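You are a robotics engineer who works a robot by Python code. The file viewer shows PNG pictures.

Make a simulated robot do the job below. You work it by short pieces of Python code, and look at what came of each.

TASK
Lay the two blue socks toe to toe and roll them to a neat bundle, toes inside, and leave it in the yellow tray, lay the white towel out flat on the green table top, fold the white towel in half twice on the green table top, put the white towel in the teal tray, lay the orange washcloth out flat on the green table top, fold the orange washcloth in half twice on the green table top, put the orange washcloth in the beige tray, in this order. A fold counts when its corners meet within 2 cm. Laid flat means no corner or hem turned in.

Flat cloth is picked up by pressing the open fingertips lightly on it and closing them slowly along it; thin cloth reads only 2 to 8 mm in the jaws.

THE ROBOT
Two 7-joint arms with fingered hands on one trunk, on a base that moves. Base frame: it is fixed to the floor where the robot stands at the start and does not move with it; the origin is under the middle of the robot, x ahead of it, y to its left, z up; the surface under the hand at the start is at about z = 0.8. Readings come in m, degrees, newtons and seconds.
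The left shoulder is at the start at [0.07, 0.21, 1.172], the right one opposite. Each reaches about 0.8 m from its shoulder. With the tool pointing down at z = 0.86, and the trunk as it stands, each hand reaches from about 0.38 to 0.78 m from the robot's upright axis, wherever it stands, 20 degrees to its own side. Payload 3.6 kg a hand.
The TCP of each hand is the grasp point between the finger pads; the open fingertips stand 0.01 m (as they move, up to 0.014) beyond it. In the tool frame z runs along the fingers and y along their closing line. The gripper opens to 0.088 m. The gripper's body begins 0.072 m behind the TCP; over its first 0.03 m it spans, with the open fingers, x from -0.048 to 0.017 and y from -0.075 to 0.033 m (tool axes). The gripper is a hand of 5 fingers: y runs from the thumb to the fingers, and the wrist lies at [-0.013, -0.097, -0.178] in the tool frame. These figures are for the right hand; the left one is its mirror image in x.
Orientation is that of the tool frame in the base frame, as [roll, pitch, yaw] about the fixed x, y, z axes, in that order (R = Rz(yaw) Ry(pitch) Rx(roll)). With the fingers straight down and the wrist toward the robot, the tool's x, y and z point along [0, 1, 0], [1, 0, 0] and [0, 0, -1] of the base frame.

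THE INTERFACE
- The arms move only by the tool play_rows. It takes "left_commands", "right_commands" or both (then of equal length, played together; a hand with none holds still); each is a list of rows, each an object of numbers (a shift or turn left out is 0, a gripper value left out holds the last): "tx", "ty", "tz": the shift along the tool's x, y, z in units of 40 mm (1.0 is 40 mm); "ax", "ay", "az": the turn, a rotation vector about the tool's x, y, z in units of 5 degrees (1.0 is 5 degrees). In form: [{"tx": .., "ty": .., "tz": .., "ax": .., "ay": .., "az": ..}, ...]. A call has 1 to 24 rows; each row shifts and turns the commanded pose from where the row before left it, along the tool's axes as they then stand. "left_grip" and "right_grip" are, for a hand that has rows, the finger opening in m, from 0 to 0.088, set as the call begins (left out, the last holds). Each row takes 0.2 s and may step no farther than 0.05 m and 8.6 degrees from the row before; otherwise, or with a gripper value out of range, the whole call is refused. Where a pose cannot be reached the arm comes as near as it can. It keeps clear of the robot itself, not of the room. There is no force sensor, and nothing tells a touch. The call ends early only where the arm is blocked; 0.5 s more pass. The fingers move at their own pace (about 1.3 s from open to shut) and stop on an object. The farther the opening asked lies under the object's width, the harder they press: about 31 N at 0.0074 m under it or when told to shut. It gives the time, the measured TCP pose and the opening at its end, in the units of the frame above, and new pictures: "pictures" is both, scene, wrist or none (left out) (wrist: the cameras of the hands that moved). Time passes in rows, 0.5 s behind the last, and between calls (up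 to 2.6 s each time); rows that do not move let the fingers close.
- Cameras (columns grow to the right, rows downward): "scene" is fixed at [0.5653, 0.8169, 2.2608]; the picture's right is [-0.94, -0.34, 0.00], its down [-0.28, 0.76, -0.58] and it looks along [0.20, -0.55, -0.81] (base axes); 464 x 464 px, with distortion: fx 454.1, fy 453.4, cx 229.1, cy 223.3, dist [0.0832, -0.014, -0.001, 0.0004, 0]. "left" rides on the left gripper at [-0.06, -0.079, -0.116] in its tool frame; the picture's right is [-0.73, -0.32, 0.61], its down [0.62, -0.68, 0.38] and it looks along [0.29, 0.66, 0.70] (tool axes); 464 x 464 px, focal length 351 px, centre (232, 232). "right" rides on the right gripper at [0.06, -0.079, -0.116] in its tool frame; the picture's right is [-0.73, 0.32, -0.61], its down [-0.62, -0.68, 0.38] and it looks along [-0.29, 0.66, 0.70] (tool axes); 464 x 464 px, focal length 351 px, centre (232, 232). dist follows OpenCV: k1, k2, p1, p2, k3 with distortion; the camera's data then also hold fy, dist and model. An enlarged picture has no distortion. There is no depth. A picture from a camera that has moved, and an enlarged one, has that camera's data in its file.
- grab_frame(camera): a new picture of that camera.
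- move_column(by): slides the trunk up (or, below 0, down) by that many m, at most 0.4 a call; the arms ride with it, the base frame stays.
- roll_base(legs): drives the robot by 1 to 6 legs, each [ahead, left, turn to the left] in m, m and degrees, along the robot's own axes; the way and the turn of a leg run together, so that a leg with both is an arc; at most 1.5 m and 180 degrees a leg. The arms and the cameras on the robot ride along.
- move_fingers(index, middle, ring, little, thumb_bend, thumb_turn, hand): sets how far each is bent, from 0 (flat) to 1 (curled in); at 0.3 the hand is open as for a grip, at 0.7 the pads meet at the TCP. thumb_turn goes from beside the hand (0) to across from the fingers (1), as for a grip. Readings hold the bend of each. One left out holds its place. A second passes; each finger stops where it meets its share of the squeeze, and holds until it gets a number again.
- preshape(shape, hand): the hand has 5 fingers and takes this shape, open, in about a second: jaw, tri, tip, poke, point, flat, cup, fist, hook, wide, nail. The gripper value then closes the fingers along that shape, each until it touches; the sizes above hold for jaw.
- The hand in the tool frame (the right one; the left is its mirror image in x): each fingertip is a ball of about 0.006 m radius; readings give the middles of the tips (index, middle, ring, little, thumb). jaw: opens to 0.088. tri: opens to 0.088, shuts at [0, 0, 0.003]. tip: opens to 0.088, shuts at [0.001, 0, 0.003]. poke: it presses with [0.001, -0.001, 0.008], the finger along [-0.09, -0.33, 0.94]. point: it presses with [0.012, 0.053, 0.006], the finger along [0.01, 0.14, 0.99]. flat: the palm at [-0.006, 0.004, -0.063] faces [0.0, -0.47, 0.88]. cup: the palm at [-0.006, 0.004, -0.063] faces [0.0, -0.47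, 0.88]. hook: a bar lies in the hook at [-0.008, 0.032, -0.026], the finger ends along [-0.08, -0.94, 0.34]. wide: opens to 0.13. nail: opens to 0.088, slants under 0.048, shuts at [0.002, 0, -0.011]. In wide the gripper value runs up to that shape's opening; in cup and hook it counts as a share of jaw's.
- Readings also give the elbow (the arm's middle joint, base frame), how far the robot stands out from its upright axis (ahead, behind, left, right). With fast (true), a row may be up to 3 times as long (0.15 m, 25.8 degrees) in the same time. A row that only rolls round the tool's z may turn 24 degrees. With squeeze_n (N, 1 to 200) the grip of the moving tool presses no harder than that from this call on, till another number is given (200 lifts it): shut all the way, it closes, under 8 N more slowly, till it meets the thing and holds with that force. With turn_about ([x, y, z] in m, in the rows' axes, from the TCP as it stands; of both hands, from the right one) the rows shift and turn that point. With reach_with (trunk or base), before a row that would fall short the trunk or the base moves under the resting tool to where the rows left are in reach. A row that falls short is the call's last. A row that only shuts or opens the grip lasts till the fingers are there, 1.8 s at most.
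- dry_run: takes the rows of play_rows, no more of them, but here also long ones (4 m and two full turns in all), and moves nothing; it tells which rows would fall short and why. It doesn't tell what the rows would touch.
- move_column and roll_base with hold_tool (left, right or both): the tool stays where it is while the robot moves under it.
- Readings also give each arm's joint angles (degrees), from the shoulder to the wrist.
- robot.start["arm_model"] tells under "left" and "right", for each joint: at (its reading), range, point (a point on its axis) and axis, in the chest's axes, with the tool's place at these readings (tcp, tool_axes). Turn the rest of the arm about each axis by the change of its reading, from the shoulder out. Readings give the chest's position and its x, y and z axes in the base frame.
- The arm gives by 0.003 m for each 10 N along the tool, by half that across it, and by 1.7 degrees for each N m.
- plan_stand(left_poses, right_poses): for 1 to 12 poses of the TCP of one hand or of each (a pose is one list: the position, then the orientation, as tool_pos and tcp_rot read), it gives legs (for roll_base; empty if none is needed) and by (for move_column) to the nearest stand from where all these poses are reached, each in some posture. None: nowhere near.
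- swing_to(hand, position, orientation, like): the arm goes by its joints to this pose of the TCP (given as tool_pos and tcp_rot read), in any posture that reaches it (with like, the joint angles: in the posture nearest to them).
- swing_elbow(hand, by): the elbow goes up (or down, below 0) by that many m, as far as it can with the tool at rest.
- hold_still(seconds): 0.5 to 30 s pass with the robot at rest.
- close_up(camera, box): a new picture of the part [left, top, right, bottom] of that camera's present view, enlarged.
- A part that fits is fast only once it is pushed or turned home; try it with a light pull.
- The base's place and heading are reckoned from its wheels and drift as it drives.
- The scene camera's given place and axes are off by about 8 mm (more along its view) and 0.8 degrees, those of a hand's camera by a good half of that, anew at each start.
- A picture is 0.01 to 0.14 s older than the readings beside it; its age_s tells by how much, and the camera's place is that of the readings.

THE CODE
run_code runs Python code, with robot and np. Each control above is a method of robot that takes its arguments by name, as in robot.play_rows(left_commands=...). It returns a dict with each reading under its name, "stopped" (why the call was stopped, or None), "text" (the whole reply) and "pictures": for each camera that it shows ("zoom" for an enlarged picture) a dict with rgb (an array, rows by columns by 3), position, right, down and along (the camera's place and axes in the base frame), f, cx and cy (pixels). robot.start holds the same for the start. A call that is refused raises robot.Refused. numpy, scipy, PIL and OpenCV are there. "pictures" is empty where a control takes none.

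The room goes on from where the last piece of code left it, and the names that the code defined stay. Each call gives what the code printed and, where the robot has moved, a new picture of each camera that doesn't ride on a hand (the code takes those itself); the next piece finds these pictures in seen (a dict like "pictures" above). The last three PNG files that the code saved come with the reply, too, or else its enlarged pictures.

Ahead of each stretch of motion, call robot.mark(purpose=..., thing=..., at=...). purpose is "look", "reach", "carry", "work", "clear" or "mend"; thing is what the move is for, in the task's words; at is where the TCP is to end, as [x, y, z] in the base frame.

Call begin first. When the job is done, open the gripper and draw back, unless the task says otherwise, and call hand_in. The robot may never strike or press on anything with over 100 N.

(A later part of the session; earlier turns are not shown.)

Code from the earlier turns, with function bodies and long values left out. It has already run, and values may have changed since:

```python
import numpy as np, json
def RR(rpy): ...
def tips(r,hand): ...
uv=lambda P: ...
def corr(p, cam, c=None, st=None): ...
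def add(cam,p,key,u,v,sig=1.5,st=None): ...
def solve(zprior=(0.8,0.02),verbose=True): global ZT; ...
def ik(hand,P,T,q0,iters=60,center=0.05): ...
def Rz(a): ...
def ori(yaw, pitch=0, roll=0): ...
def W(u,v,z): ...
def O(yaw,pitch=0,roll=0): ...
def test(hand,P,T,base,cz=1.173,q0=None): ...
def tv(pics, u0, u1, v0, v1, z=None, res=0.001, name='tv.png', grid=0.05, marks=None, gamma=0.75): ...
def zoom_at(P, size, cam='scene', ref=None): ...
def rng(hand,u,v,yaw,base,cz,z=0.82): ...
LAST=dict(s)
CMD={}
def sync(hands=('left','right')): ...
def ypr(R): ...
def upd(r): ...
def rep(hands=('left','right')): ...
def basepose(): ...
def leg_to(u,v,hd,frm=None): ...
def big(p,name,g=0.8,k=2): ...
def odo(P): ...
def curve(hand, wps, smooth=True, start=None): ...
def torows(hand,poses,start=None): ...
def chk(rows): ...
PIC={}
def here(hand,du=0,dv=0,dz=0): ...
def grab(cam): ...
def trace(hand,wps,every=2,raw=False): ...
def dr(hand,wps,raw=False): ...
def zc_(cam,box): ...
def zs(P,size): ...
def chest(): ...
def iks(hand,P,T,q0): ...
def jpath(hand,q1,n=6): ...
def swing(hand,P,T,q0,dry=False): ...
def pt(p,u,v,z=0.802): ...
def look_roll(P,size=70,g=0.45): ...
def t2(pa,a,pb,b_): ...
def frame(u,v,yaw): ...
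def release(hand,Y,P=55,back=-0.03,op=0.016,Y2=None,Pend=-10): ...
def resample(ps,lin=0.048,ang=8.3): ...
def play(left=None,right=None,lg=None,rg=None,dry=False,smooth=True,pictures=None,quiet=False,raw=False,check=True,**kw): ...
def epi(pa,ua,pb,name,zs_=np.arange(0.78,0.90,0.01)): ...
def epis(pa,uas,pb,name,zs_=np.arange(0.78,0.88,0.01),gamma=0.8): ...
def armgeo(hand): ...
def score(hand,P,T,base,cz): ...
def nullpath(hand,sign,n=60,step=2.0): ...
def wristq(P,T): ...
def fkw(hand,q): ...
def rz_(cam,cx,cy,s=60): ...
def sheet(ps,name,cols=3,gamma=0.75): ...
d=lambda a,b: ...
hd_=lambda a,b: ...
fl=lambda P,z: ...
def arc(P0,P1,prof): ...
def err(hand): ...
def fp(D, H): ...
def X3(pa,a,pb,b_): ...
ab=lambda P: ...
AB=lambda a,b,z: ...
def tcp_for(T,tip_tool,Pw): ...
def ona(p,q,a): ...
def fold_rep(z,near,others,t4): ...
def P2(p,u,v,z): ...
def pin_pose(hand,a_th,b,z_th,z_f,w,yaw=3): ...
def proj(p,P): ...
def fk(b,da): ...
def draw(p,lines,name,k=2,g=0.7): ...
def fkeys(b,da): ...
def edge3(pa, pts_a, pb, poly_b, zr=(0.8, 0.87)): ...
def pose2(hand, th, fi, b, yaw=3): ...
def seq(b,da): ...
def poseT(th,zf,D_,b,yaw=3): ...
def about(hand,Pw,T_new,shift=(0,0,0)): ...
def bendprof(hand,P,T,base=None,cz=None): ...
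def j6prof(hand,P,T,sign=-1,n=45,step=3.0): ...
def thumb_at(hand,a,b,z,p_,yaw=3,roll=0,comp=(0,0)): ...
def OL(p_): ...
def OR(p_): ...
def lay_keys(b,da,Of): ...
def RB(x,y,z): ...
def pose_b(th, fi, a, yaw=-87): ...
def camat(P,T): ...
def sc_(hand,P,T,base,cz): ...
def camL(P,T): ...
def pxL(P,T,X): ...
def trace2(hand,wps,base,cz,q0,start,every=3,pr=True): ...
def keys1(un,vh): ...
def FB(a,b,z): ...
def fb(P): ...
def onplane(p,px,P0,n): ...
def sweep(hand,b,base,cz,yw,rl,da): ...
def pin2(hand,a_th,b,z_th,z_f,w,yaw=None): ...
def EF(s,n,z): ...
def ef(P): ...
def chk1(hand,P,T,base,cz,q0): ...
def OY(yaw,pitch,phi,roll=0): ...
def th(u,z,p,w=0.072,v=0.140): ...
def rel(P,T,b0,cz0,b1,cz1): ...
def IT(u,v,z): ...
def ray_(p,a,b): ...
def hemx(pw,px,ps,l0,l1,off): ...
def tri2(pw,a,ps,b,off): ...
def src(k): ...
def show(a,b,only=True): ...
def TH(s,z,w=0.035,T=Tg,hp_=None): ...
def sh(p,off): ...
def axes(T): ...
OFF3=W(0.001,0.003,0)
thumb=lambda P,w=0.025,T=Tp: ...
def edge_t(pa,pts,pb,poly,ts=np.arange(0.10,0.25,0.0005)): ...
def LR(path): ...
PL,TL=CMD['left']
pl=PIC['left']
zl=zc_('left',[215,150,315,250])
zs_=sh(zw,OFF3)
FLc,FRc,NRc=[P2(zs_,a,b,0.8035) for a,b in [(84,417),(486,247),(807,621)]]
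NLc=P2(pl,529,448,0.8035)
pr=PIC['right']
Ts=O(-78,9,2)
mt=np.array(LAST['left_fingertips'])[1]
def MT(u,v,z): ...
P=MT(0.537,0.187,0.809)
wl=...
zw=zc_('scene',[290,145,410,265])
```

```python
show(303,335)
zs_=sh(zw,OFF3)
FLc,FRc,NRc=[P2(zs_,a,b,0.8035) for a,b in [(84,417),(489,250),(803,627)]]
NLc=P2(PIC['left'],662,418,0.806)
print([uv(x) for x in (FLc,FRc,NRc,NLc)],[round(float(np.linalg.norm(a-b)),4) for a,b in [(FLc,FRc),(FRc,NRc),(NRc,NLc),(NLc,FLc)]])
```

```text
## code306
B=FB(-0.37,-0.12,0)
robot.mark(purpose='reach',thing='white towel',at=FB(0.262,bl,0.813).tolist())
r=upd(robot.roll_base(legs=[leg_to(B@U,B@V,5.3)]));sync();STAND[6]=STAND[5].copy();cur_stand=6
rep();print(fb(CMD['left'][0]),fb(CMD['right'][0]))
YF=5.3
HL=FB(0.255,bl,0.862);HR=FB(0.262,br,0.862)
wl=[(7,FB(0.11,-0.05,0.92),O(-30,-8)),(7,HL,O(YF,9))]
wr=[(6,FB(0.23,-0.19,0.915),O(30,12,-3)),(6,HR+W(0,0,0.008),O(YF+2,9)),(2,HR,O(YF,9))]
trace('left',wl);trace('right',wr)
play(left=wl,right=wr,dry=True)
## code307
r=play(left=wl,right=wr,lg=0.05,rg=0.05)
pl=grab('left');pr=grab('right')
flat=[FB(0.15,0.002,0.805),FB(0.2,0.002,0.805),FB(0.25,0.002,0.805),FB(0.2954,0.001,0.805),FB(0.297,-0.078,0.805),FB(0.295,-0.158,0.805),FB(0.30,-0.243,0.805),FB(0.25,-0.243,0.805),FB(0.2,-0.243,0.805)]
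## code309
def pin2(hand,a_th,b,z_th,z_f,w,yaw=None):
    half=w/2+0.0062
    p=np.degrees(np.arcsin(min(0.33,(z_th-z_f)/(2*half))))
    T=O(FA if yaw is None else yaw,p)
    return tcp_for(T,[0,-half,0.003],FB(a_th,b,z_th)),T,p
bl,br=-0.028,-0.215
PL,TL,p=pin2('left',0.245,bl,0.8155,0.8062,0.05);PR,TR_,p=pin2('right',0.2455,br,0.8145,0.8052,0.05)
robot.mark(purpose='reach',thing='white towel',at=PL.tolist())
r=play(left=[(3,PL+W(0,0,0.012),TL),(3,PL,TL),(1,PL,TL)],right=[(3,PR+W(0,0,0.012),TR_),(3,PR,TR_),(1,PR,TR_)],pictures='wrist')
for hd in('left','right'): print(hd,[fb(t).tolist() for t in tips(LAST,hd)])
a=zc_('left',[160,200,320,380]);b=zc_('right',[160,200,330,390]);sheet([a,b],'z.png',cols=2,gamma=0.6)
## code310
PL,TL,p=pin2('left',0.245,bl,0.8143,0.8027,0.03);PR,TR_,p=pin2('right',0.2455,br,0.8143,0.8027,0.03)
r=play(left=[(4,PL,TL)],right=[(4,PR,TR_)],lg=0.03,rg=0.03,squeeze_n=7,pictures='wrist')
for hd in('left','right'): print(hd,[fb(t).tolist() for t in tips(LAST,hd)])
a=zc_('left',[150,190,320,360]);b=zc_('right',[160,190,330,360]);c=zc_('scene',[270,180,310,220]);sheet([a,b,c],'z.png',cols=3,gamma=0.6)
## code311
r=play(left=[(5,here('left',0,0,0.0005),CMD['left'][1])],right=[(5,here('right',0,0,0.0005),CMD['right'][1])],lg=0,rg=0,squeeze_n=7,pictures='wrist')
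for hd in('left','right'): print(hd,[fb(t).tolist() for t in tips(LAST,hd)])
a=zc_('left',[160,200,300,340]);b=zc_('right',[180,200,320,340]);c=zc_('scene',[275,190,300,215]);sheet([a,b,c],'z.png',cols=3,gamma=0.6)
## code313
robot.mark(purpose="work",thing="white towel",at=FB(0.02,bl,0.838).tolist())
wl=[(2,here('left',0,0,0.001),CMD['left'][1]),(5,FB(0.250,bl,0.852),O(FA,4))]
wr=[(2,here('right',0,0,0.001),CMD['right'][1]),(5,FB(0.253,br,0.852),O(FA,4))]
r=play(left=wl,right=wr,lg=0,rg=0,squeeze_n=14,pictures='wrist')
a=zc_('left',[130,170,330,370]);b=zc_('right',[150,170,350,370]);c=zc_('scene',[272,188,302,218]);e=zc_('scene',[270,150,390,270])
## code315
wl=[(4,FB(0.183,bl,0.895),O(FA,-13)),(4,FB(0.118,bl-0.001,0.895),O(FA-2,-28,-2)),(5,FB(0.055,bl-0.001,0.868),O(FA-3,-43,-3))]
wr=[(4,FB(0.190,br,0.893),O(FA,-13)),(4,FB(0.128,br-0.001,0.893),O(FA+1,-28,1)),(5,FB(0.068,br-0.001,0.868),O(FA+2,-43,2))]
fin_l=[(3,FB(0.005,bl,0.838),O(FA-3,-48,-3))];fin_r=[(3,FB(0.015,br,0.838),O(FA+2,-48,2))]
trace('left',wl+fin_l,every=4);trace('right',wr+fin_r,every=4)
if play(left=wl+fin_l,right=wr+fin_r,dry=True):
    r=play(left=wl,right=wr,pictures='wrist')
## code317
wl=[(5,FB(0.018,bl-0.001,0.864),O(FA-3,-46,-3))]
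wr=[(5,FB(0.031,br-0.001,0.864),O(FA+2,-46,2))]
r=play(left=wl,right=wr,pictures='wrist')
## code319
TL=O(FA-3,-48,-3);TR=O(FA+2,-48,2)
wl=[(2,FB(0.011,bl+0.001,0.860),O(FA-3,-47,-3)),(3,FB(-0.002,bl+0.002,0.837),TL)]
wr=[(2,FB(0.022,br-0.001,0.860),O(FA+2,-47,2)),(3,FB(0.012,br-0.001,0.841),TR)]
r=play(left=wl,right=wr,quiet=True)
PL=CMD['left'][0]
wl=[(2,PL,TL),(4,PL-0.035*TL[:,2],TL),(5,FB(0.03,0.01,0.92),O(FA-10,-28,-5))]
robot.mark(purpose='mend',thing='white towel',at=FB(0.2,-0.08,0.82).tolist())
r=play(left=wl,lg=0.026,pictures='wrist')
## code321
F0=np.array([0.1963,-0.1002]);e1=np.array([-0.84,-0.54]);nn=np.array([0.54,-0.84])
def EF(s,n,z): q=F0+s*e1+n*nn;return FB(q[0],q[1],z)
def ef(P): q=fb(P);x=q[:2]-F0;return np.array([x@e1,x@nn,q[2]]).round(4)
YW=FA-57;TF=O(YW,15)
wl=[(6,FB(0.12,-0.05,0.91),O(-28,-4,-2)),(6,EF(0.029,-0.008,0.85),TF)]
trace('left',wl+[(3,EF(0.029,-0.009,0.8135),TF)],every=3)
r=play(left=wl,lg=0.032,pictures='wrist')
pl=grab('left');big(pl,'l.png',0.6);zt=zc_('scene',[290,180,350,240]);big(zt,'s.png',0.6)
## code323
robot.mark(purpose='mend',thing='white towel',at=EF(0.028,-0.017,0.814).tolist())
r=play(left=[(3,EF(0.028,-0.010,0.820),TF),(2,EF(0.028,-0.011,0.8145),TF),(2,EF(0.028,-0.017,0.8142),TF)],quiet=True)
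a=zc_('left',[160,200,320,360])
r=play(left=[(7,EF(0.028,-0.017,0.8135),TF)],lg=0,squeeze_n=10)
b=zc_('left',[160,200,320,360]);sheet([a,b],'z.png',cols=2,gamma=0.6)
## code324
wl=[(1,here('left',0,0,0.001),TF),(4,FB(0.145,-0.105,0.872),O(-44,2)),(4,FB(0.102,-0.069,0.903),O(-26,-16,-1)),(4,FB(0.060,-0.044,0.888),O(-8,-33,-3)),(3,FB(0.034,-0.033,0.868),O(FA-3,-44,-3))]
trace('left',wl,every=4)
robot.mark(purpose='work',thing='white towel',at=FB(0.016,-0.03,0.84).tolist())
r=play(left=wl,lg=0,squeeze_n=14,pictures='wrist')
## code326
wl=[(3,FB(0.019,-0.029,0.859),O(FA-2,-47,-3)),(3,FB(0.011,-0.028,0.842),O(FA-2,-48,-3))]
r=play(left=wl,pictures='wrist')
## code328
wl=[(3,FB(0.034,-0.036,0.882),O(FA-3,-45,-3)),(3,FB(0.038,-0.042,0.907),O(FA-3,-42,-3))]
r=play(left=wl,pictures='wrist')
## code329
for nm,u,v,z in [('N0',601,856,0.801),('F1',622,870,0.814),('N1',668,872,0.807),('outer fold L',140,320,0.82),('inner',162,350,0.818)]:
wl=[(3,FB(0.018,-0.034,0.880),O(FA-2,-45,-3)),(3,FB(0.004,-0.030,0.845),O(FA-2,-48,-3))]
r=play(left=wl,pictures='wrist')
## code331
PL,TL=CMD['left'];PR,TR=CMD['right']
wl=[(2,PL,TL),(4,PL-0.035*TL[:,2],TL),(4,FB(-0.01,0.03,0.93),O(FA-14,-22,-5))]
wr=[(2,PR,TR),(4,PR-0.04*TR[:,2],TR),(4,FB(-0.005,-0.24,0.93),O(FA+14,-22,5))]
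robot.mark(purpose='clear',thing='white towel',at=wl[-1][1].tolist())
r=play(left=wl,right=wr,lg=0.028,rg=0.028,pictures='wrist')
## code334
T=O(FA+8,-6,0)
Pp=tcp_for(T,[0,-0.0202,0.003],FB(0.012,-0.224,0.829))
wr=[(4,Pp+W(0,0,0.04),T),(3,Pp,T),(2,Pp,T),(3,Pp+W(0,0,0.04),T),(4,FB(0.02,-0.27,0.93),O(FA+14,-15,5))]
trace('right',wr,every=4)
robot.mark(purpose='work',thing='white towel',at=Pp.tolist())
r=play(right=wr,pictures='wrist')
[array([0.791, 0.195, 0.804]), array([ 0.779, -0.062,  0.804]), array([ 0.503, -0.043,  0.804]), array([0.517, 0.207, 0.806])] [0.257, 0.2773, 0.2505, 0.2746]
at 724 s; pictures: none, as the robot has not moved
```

```python
FO=np.array([0.517,0.207]);FA=-3.1
print([fb(x) for x in (FLc,FRc,NRc,NLc)])
bl,br=-0.021,-0.231
PL,TL,p=pin2('left',0.274-0.037,bl,0.8094,0.805,0.038);PR,TR,p=pin2('right',0.276-0.037,br,0.8094,0.805,0.038);print(p,fb(PL),fb(PR))
wl=[(7,W(0.67,0.225,0.89),O(-32,0,2)),(7,PL+W(0,0,0.045),TL)]
wr=[(7,W(0.63,-0.04,0.89),O(-1,-18,0)),(7,PR+W(0,0,0.045),TR)]
trace('left',wl+[(3,PL,TL)],4);trace('right',wr+[(3,PR,TR)],4)
robot.mark(purpose='reach',thing='orange washcloth',at=list(PL))
play(left=wl,right=wr,lg=0.038,rg=0.038,pictures='wrist')
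hem=[FB(0.2,0.002,0.8035),FLc,FB(0.275,-0.05,0.8035),FB(0.275,-0.2,0.8035),FRc,FB(0.2,-0.253,0.8035)]
draw(PIC['left'],[(hem,'blue')],'pl.png');draw(PIC['right'],[(hem,'blue')],'pr.png')
zw=zc_('scene',[290,145,410,265]);big(zw,'zw.png',0.7)
```

```text
[array([0.2744, 0.0031, 0.8035]), array([ 0.2765, -0.2539,  0.8035]), array([-7.000e-04, -2.503e-01,  8.035e-01]), array([-2.00e-04,  2.00e-04,  8.06e-01])]
5.008388250777918 [ 0.2624 -0.021   0.8102] [ 0.2644 -0.231   0.8102]
4 [ 63.  56. -84. 109.  60. -43.  11.] 0.0 0.0 elb [0.362 0.533 1.131] wr [0.551 0.319 1.067]
8 [ 63.  42. -80.  95.  50. -52.  32.] 0.0 0.0 elb [0.41  0.479 1.111] wr [0.608 0.268 1.068]
12 [ 67.  24. -82.  69.  48. -55.  42.] 0.0 0.0 elb [0.459 0.391 1.107] wr [0.682 0.208 1.054]
16 [ 65.  15. -83.  55.  47. -52.  48.] 0.0 0.0 elb [0.465 0.348 1.093] wr [0.698 0.189 1.014]
4 [ -3.  28. -37. 128. -29. -63.  54.] 0.0 0.0 elb [ 0.203 -0.256  0.938] wr [ 0.403 -0.05   0.996]
8 [ 11.  13. -25. 113.  -8. -72.  31.] 0.0 0.0 elb [ 0.277 -0.184  0.928] wr [ 0.513 -0.049  1.036]
12 [ 34.   9. -26.  81.   5. -74.  28.] 0.0 0.0 elb [ 0.385 -0.16   0.98 ] wr [ 0.647 -0.047  1.045]
16 [ 45.  12. -42.  62.  18. -67.  35.] 0.0 0.0 elb [ 0.423 -0.172  1.019] wr [ 0.687 -0.046  1.014]
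t 727.9 stopped None base [0.117 0.08  0.5  ] chest z 1.2173
  left [0.7769 0.1708 0.857 ] [-3.4  4.8  0. ] err mm [-1.  -1.   1.8] w 0.0381 q [69, 19, -85, 62, 48, -56, 50] elb [0.47  0.363 1.112] bend [0.53, 0.53, 0.52, 0.52, 0.52, 1.0] tipz [0.8515 0.8512 0.8536 0.8648 0.8572]
  right [ 0.7669 -0.0374  0.8576] [-3.   4.9  0.2] err mm [-1.5  0.6  2.4] w 0.0372 q [48, 16, -47, 69, 23, -71, 39] elb [ 0.426 -0.192  1.028] bend [0.53, 0.52, 0.53, 0.52, 0.54, 1.0] tipz [0.8526 0.8522 0.8554 0.8652 0.8567]
at 728 s; pictures: scene, pl.png, pr.png, zw.png
```

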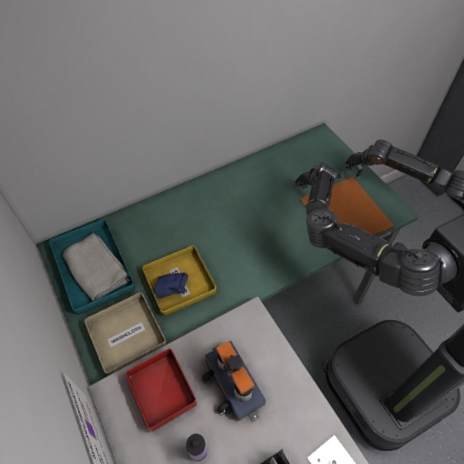

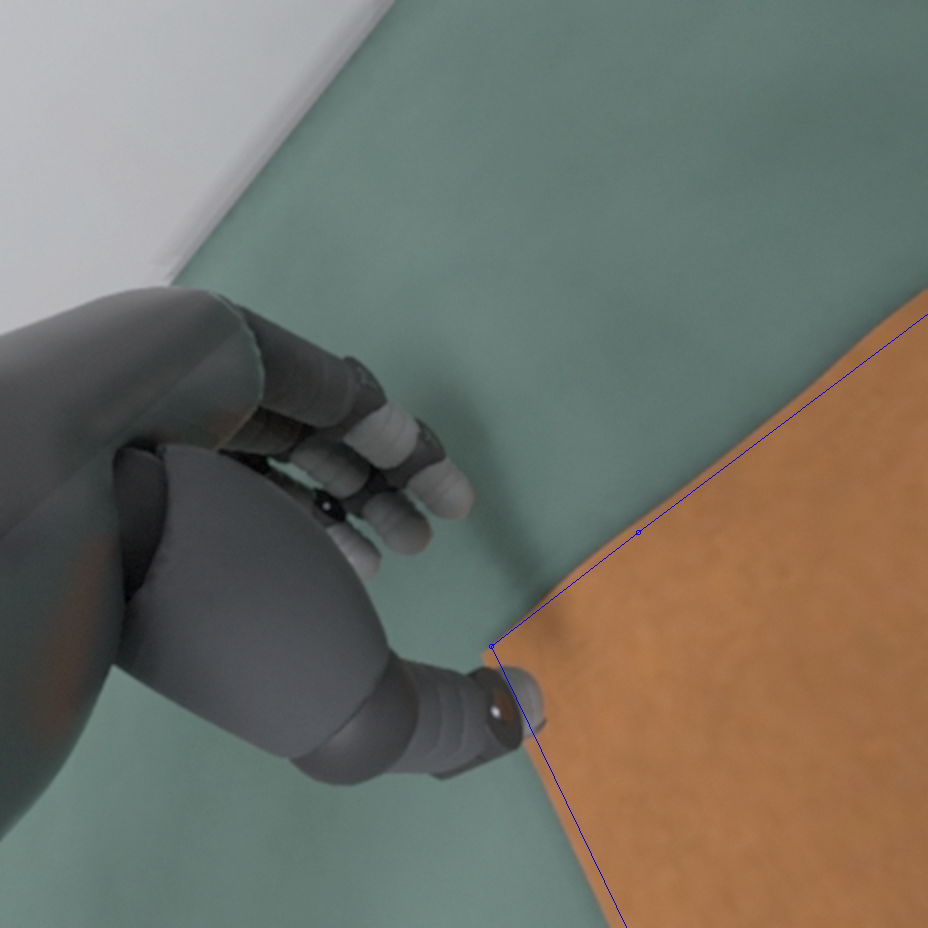

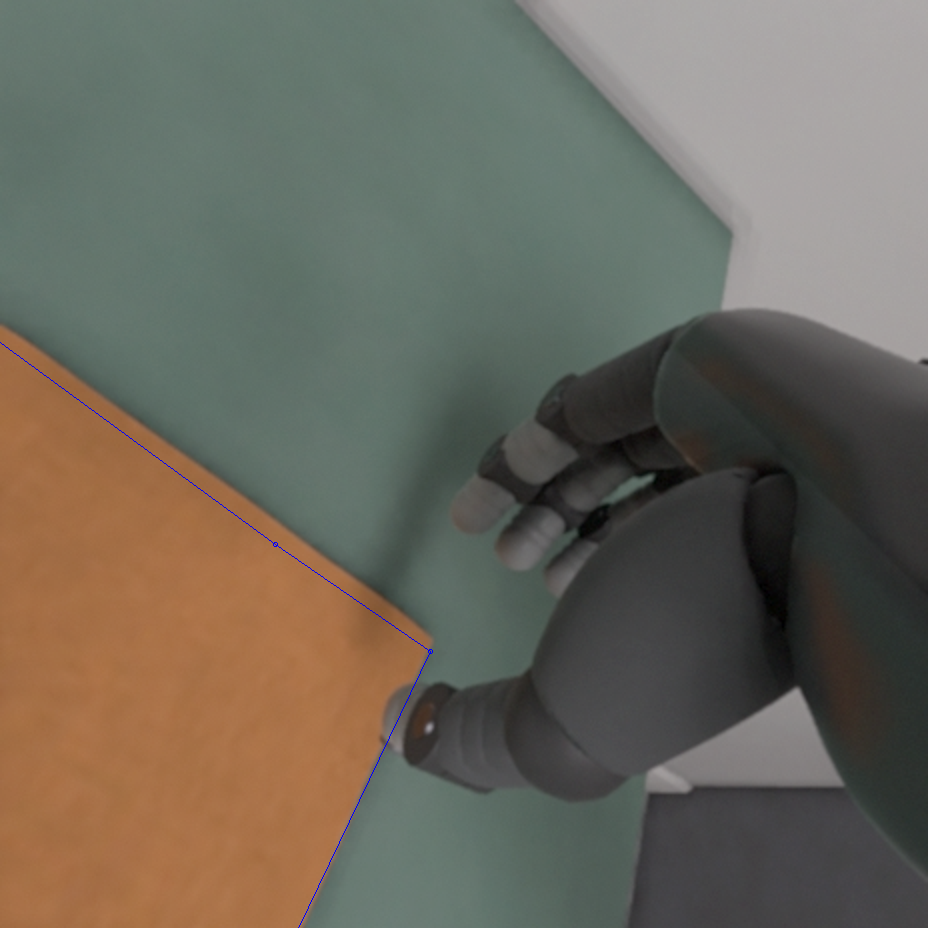

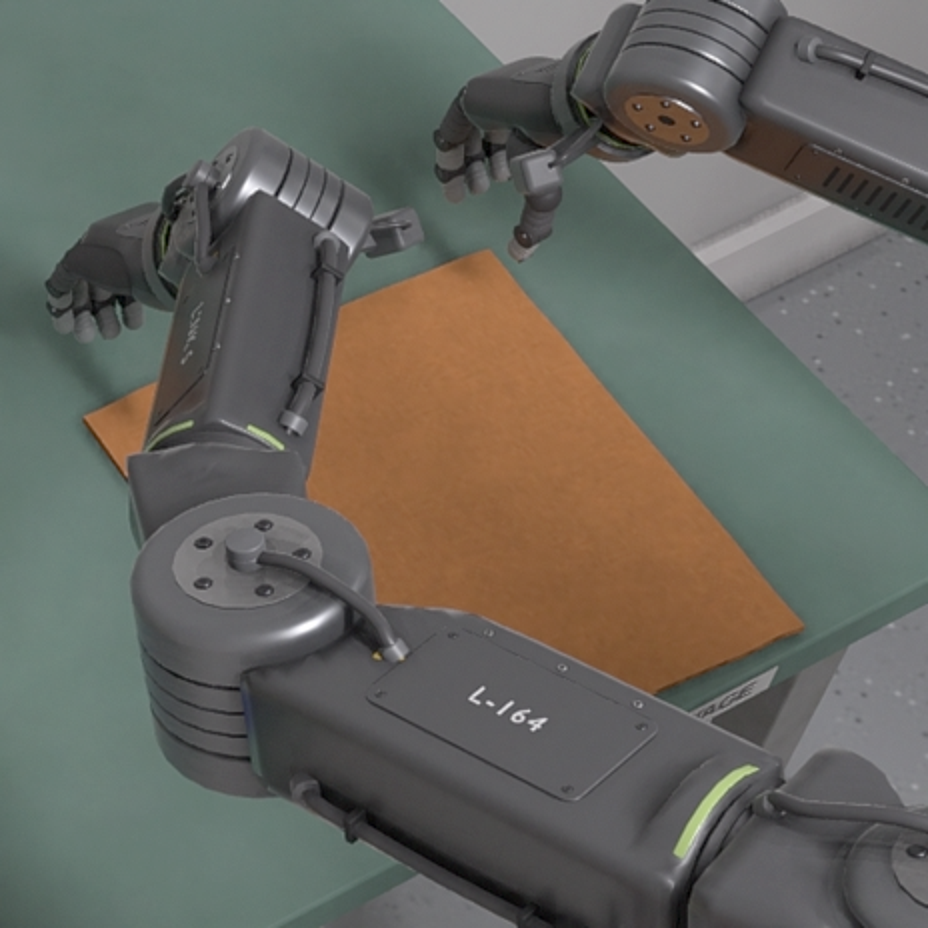

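```python
print(fb(P2(PIC['left'],481,656,0.8035)),fb(P2(PIC['left'],570,577,0.8035)),fb(P2(PIC['right'],433,640,0.8035)),fb(P2(PIC['right'],360,585,0.8035)))
bl,br=-0.018,-0.230
PL,TL,p=pin2('left',0.2385,bl,0.8080,0.8032,0.038);PR,TR,p=pin2('right',0.2425,br,0.8080,0.8032,0.038)
play(left=[(3,PL+W(0,0,0.01),TL),(3,PL,TL)],right=[(3,PR+W(0,0,0.01),TR),(3,PR,TR)],pictures='wrist')
for hd in('left','right'): print(hd,[fb(t).tolist() for t in tips(LAST,hd)])
a=zc_('left',[160,200,320,380]);b=zc_('right',[160,200,330,390]);sheet([a,b],'z.png',cols=2,gamma=0.6)
```

```text
[0.2736 0.0072 0.8035] [ 0.2765 -0.0277  0.8035] [ 0.2798 -0.2534  0.8035] [ 0.28   -0.226   0.8035]
t 729.4 stopped None base [0.117 0.08  0.5  ] chest z 1.2166
  left [0.7778 0.1741 0.8126] [-3.4  4.8  0. ] err mm [-1.7 -0.7  4. ] w 0.0381 q [65, 15, -85, 53, 47, -49, 48] elb [0.463 0.346 1.088] bend [0.53, 0.53, 0.52, 0.52, 0.52, 1.0] tipz [0.8071 0.8068 0.8092 0.8204 0.8128]
  right [ 0.7742 -0.0373  0.8121] [-2.8  5.2 -0.1] err mm [ 2.1 -0.1  3.5] w 0.0373 q [48, 13, -48, 59, 21, -63, 38] elb [ 0.426 -0.176  1.03 ] bend [0.53, 0.52, 0.53, 0.52, 0.54, 1.0] tipz [0.8069 0.8067 0.8091 0.8197 0.8113]
left [[0.2859, -0.0246, 0.8071], [0.2867, -0.0103, 0.8068], [0.2883, 0.0041, 0.8092], [0.29, 0.0179, 0.8204], [0.2358, -0.0187, 0.8128]]
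right [[0.2946, -0.2252, 0.8069], [0.2948, -0.2399, 0.8067], [0.295, -0.2527, 0.8091], [0.2986, -0.2662, 0.8197], [0.2445, -0.23, 0.8113]]
at 729 s; pictures: scene, z.png
```

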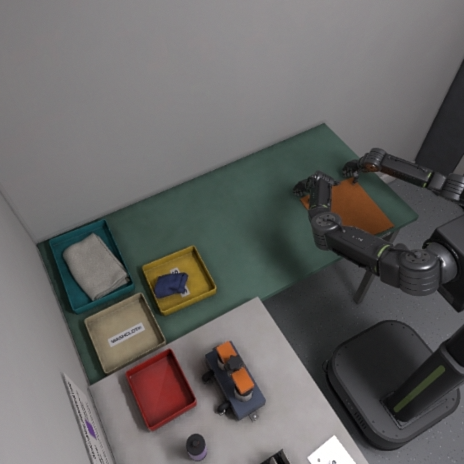

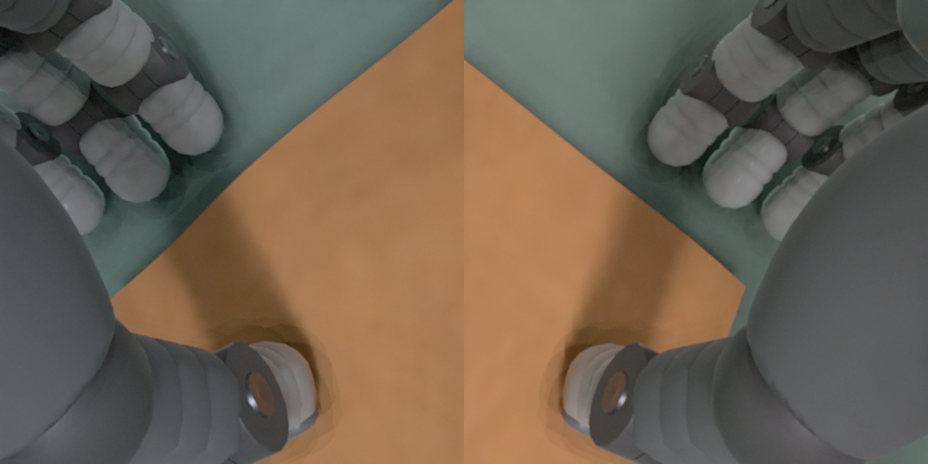

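```python
TL=O(FA,4);TR=O(FA,4.5)
PL=here('left',0.001,0,-0.0032);PR=here('right',-0.003,0,-0.003)
play(left=[(2,PL,TL)],right=[(2,PR,TR)])
for hd in('left','right'): print(hd,[fb(t).tolist() for t in tips(LAST,hd)])
```

```text
t 730.5 stopped None base [0.117 0.08  0.5  ] chest z 1.219
  left [0.7804 0.1728 0.8114] [-3.4  3.3  0. ] err mm [-0.1 -2.   6. ] w 0.0376 q [65, 15, -87, 53, 46, -47, 50] elb [0.464 0.342 1.092] bend [0.54, 0.53, 0.52, 0.52, 0.52, 1.0] tipz [0.8068 0.8063 0.8087 0.8199 0.8109]
  right [ 0.7699 -0.0372  0.8115] [-2.9  3.7  0.2] err mm [ 0.9 -0.   5.9] w 0.0389 q [47, 14, -49, 60, 21, -62, 40] elb [ 0.426 -0.18   1.024] bend [0.51, 0.53, 0.53, 0.52, 0.53, 1.0] tipz [0.807  0.8067 0.8095 0.8197 0.81  ]
left [[0.2869, -0.0262, 0.8068], [0.2896, -0.0115, 0.8063], [0.2911, 0.0029, 0.8087], [0.2925, 0.0167, 0.8199], [0.2385, -0.0199, 0.8109]]
right [[0.293, -0.2247, 0.807], [0.2907, -0.2401, 0.8067], [0.2907, -0.2531, 0.8095], [0.2941, -0.2664, 0.8197], [0.2403, -0.23, 0.81]]
at 730 s; pictures: scene
```

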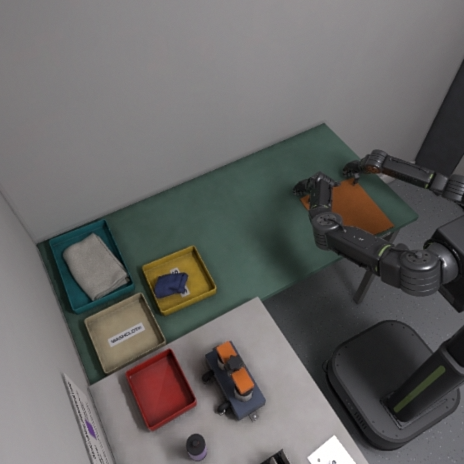

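```python
TL=O(FA,4.6);TR=O(FA,4.8)
PL=here('left',-0.002,0,0.0042);PR=here('right',-0.003,0,0.0042)
play(left=[(1,PL,TL),(5,PL+W(-0.008,0,0.0005),TL),(1,PL+W(-0.008,0,0.001),TL)],right=[(1,PR,TR),(5,PR+W(-0.008,0,0.0005),TR),(1,PR+W(-0.008,0,0.001),TR)],lg=0,rg=0,squeeze_n=7,pictures='wrist')
for hd in('left','right'): print(hd,[fb(t).tolist() for t in tips(LAST,hd)])
a=zc_('left',[160,200,320,360]);b=zc_('right',[160,200,320,360]);c=zc_('scene',[335,155,375,195]);sheet([a,b,c],'z.png',cols=3,gamma=0.6)
```

```text
t 732.6 stopped None base [0.117 0.08  0.5  ] chest z 1.2192
  left [0.7698 0.1734 0.8125] [-3.4  4.5 -0.1] err mm [-0.7 -1.3  1.9] w 0.0 q [65, 17, -87, 57, 46, -50, 51] elb [0.46  0.358 1.092] bend [0.71, 0.7, 0.72, 0.72, 0.7, 1.0] tipz [0.8104 0.8083 0.8115 0.8225 0.8101]
  right [ 0.7605 -0.0385  0.8141] [-2.8  4.3  0. ] err mm [ 2.4 -1.3  3.3] w 0.0002 q [45, 16, -49, 65, 20, -64, 41] elb [ 0.418 -0.189  1.02 ] bend [0.7, 0.7, 0.72, 0.72, 0.7, 1.0] tipz [0.8099 0.8085 0.8128 0.8251 0.8105]
left [[0.2531, -0.0249, 0.8104], [0.2572, -0.011, 0.8083], [0.2536, 0.0025, 0.8115], [0.2552, 0.0161, 0.8225], [0.2424, -0.0209, 0.8101]]
right [[0.2589, -0.2262, 0.8099], [0.2589, -0.2413, 0.8085], [0.2541, -0.2555, 0.8128], [0.2576, -0.2667, 0.8251], [0.2449, -0.2312, 0.8105]]
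at 733 s; pictures: scene, z.png
```

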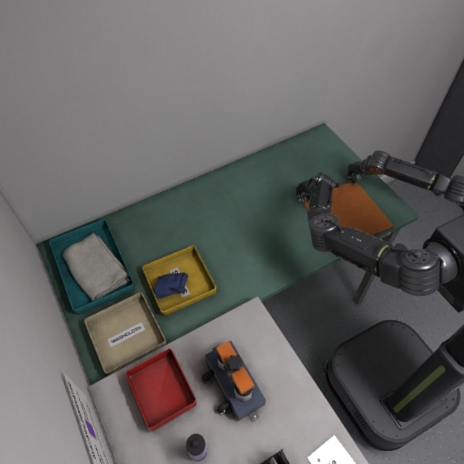

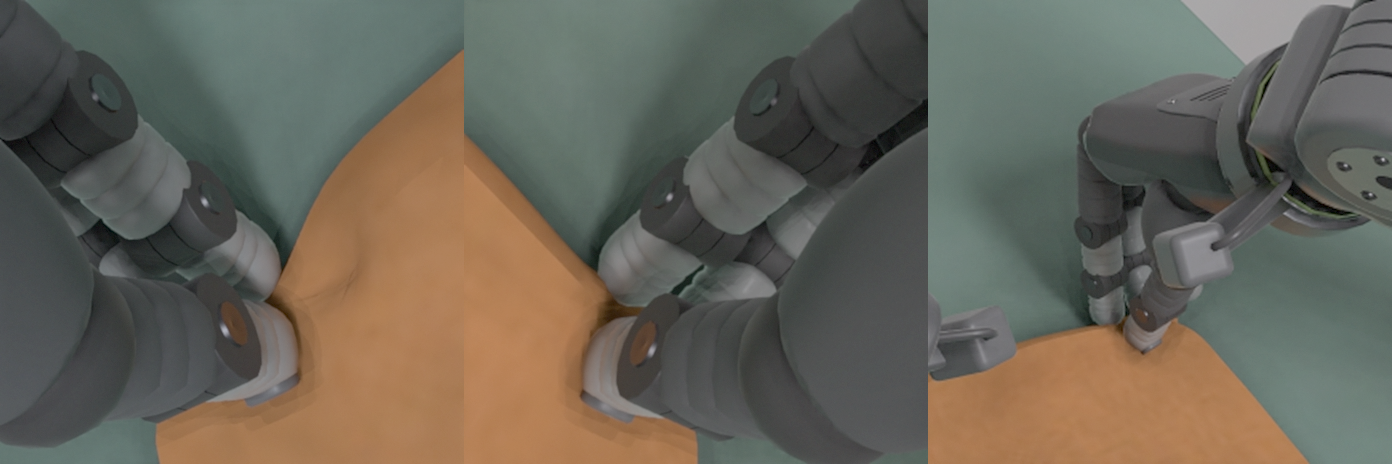

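```python
zw=zc_('scene',[290,145,410,265]);big(zw,'zw.png',0.7);big(grab('left'),'pl.png',0.7);big(grab('right'),'pr.png',0.7)
```

```text
at 733 s; pictures: zw.png, pl.png, pr.png
```

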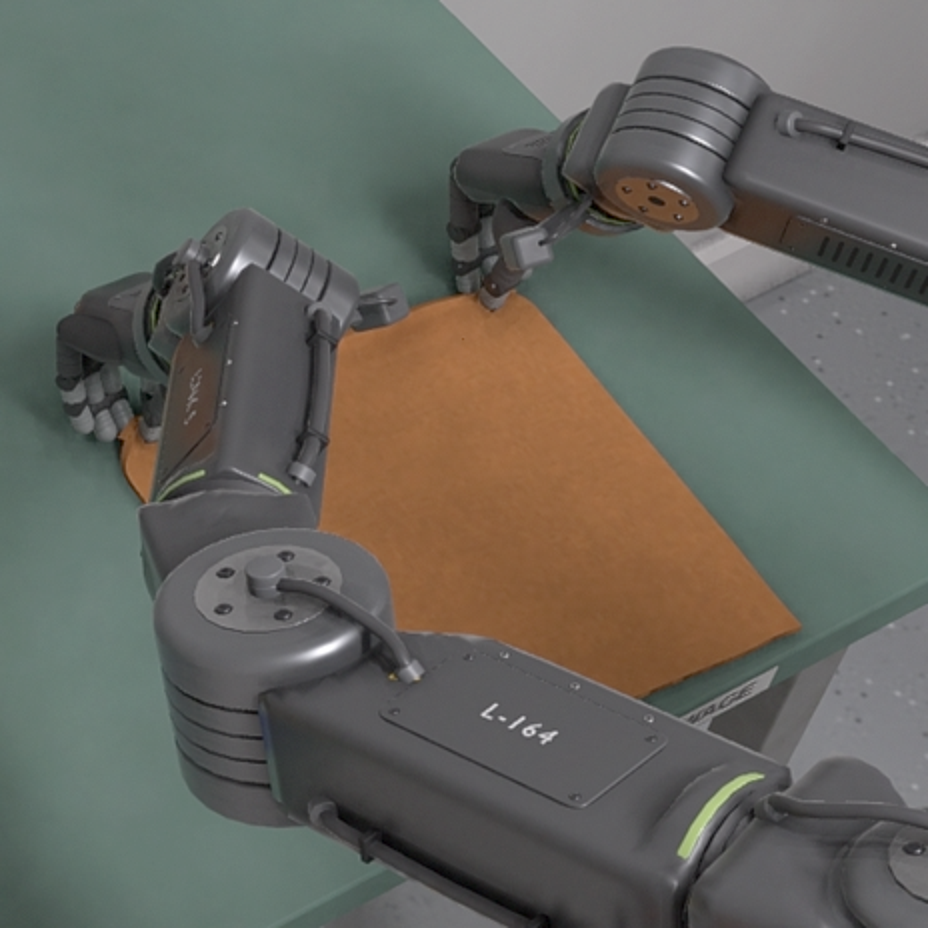

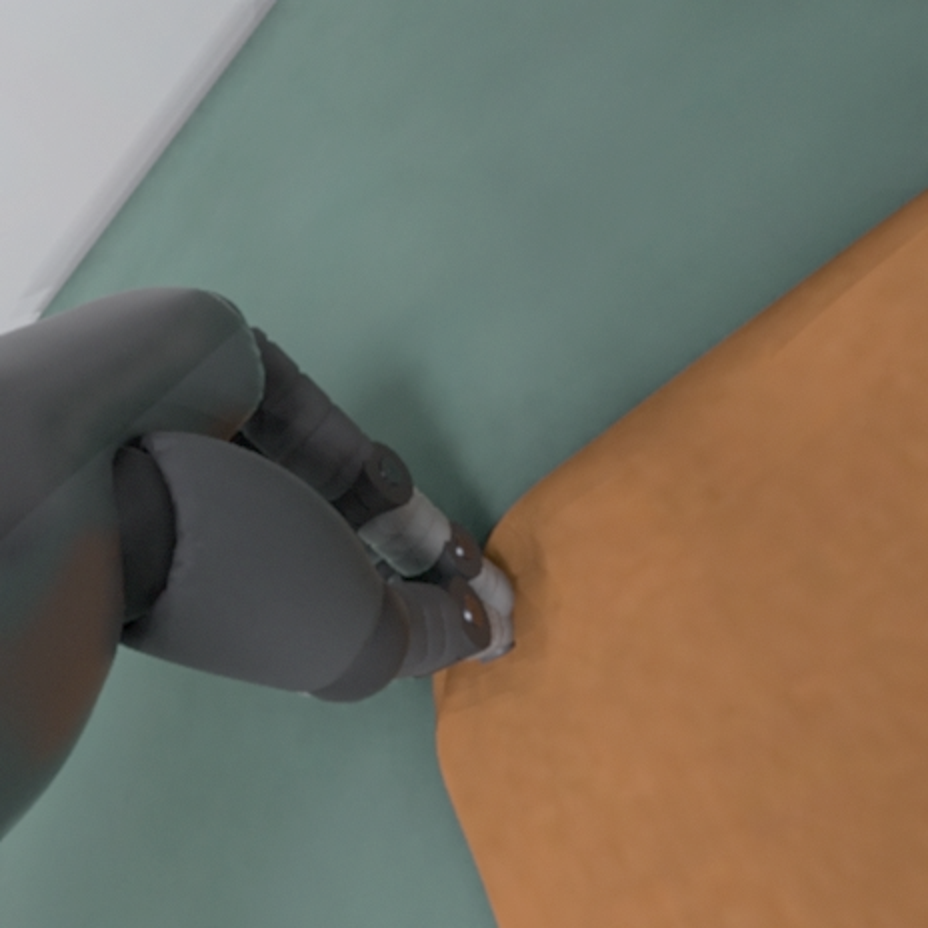

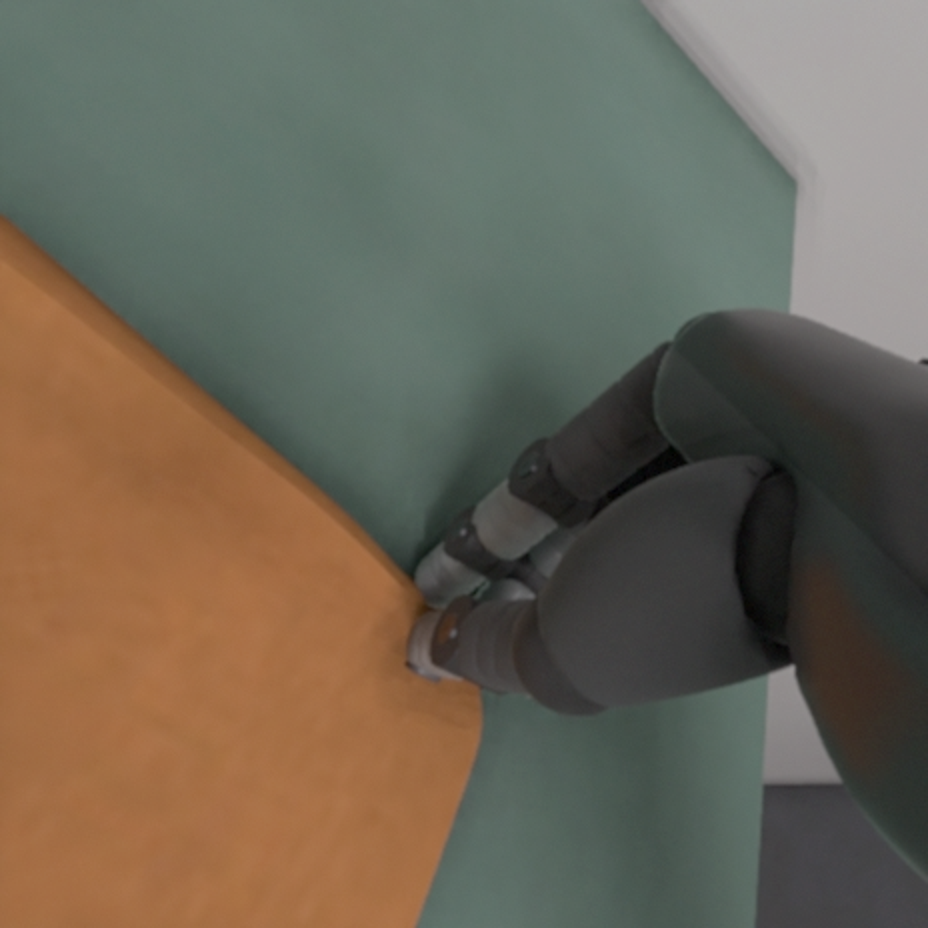

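```python
pl=grab('left');pr=grab('right')
for z in (0.804,0.812,0.82):
    print(z,[fb(P2(pr,a,b,z))[:2] for a,b in [(5,217),(200,388),(350,517),(482,720),(440,860)]],[fb(P2(pl,a,b,z))[:2] for a,b in [(925,190),(700,357),(520,500),(437,750),(470,850)]])
a=zc_('scene',[298,192,318,212]);big(a,'z.png',0.6)
b=zc_('scene',[343,175,365,197]);big(b,'z2.png',0.6)
c=zc_('right',[120,220,280,380]);big(c,'zz.png',0.6)
```

```text
0.804 [array([ 0.2668, -0.1181]), array([ 0.2636, -0.1632]), array([ 0.2613, -0.2031]), array([ 0.2418, -0.2515]), array([ 0.214 , -0.2539])] [array([ 0.2652, -0.133 ]), array([ 0.2678, -0.0857]), array([ 0.2686, -0.0377]), array([0.2334, 0.0053]), array([0.2136, 0.0061])]
0.812 [array([ 0.2618, -0.1214]), array([ 0.2589, -0.1637]), array([ 0.2568, -0.2011]), array([ 0.2384, -0.2466]), array([ 0.2123, -0.2488])] [array([ 0.2601, -0.1295]), array([ 0.2626, -0.0852]), array([ 0.2633, -0.0402]), array([0.2304, 0.    ]), array([0.2118, 0.0008])]
0.82 [array([ 0.2569, -0.1247]), array([ 0.2542, -0.1642]), array([ 0.2522, -0.1992]), array([ 0.2351, -0.2417]), array([ 0.2107, -0.2437])] [array([ 0.2551, -0.126 ]), array([ 0.2574, -0.0847]), array([ 0.258 , -0.0428]), array([ 0.2273, -0.0053]), array([ 0.2101, -0.0046])]
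at 733 s; pictures: z.png, z2.png, zz.png
```

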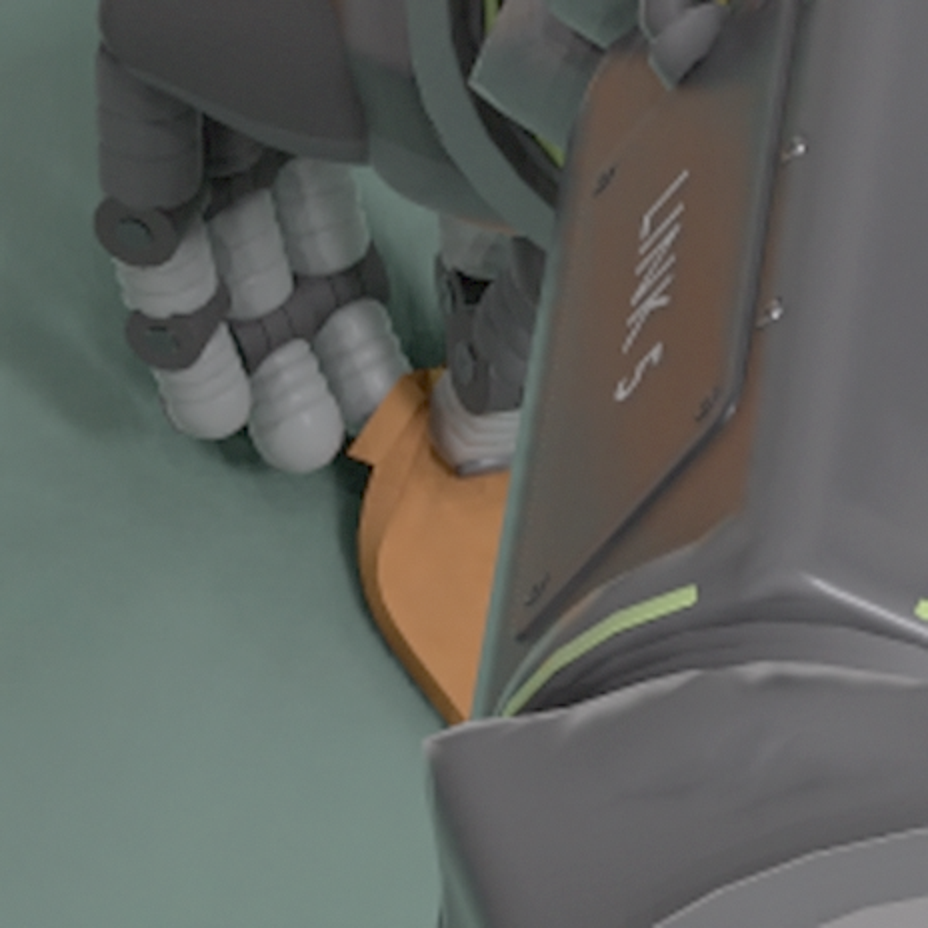

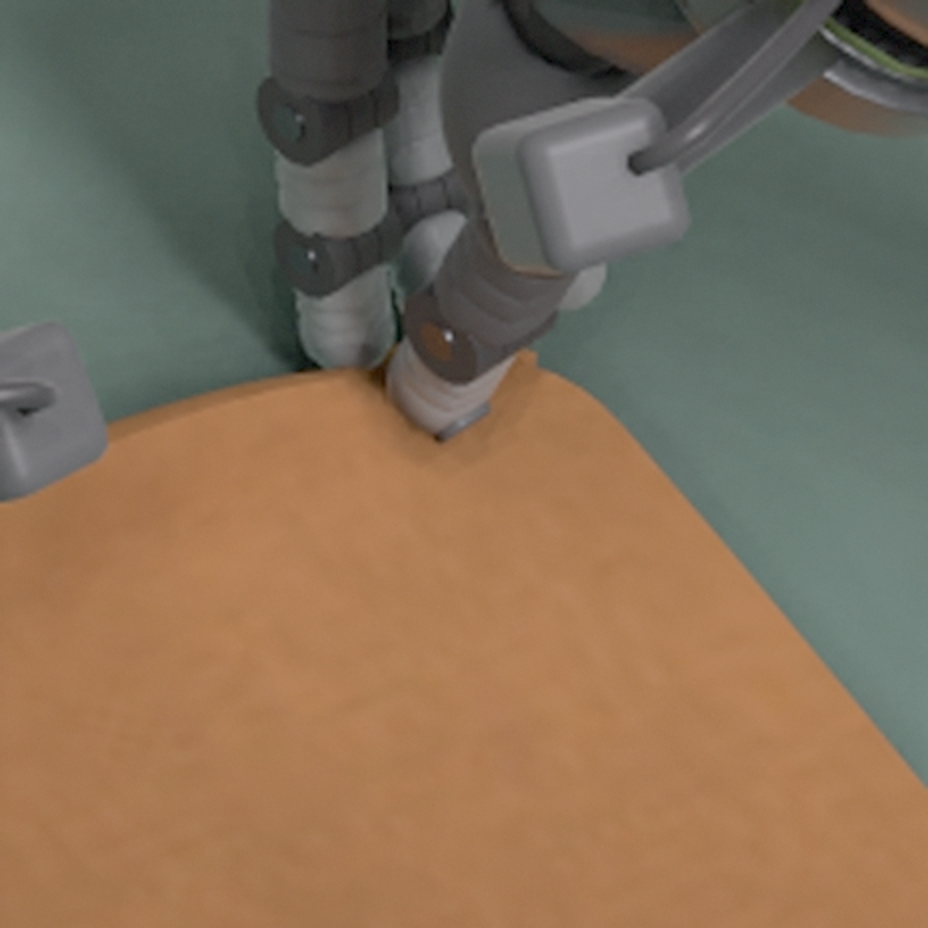

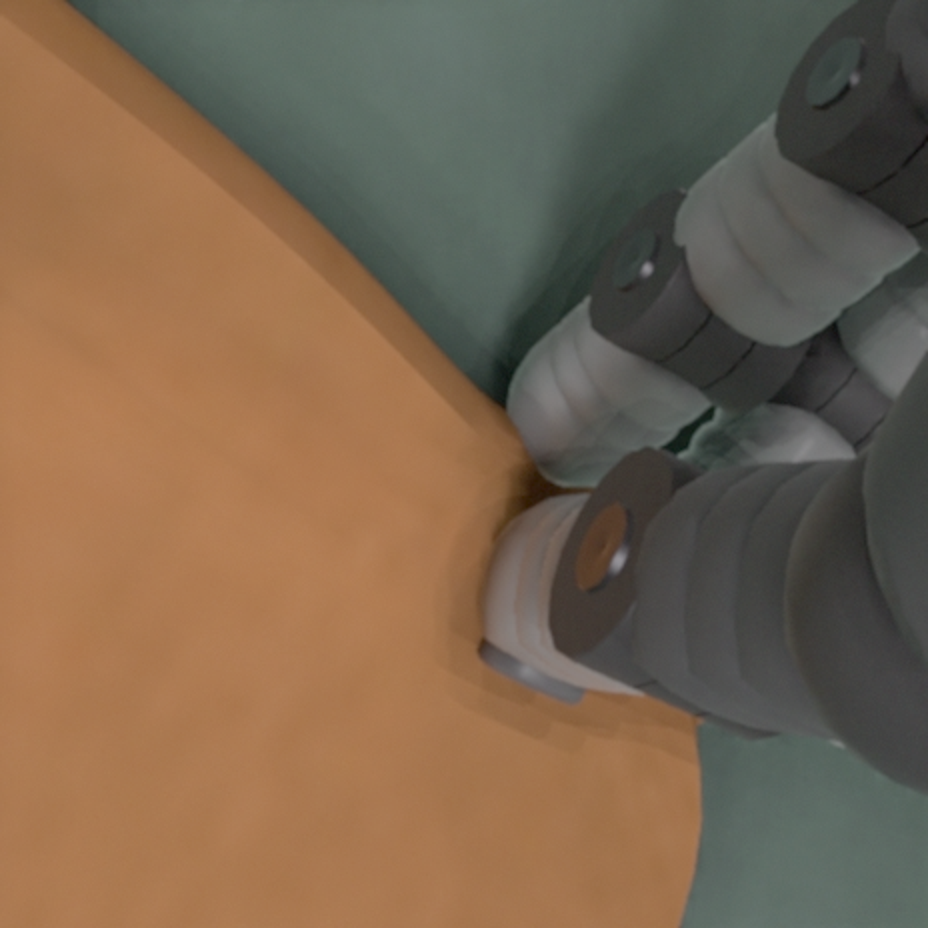

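```python
robot.mark(purpose='work',thing='orange washcloth',at=list(FB(0.02,bl,0.835)))
wl=[(2,here('left',0,0,0.002),TL),(4,FB(0.24,bl-0.002,0.845),O(FA,2))]
wr=[(2,here('right',0,0,0.002),TR),(4,FB(0.243,br,0.845),O(FA,2))]
play(left=wl,right=wr,lg=0,rg=0,squeeze_n=11,pictures='wrist')
a=zc_('left',[140,190,320,370]);b=zc_('right',[150,190,330,370]);sheet([a,b],'z.png',cols=2,gamma=0.6)
zw=zc_('scene',[290,145,410,265]);big(zw,'zw.png',0.7)
print(np.array(LAST['left_fingertips']),np.array(LAST['right_fingertips']))
```

```text
t 734.9 stopped None base [0.117 0.08  0.5  ] chest z 1.2182
  left [0.7545 0.1728 0.8471] [-3.1  1.6  0. ] err mm [-1.  -1.2  2.1] w 0.0 q [66, 23, -86, 72, 40, -55, 59] elb [0.458 0.384 1.101] bend [0.73, 0.7, 0.72, 0.72, 0.7, 1.0] tipz [0.8465 0.8431 0.8469 0.8567 0.8449]
  right [ 0.7465 -0.0365  0.8475] [-3.1  1.8  0. ] err mm [-0.7 -0.7  2.5] w 0.0002 q [43, 19, -48, 77, 18, -70, 44] elb [ 0.409 -0.207  1.016] bend [0.7, 0.71, 0.71, 0.72, 0.7, 1.0] tipz [0.8435 0.8445 0.847  0.8582 0.8448]
[[-0.0033 -0.0043  0.0007]
 [ 0.0089  0.0032  0.0039]
 [ 0.0231 -0.0027  0.0003]
 [ 0.0345  0.0005 -0.0096]
 [ 0.     -0.0067  0.0024]] [[ 0.0049  0.0037  0.0039]
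 [-0.0101  0.0019  0.0029]
 [-0.0247  0.0029  0.0004]
 [-0.0354  0.0033 -0.0108]
 [ 0.     -0.0016  0.0028]]
at 736 s; pictures: scene, z.png, zw.png
```

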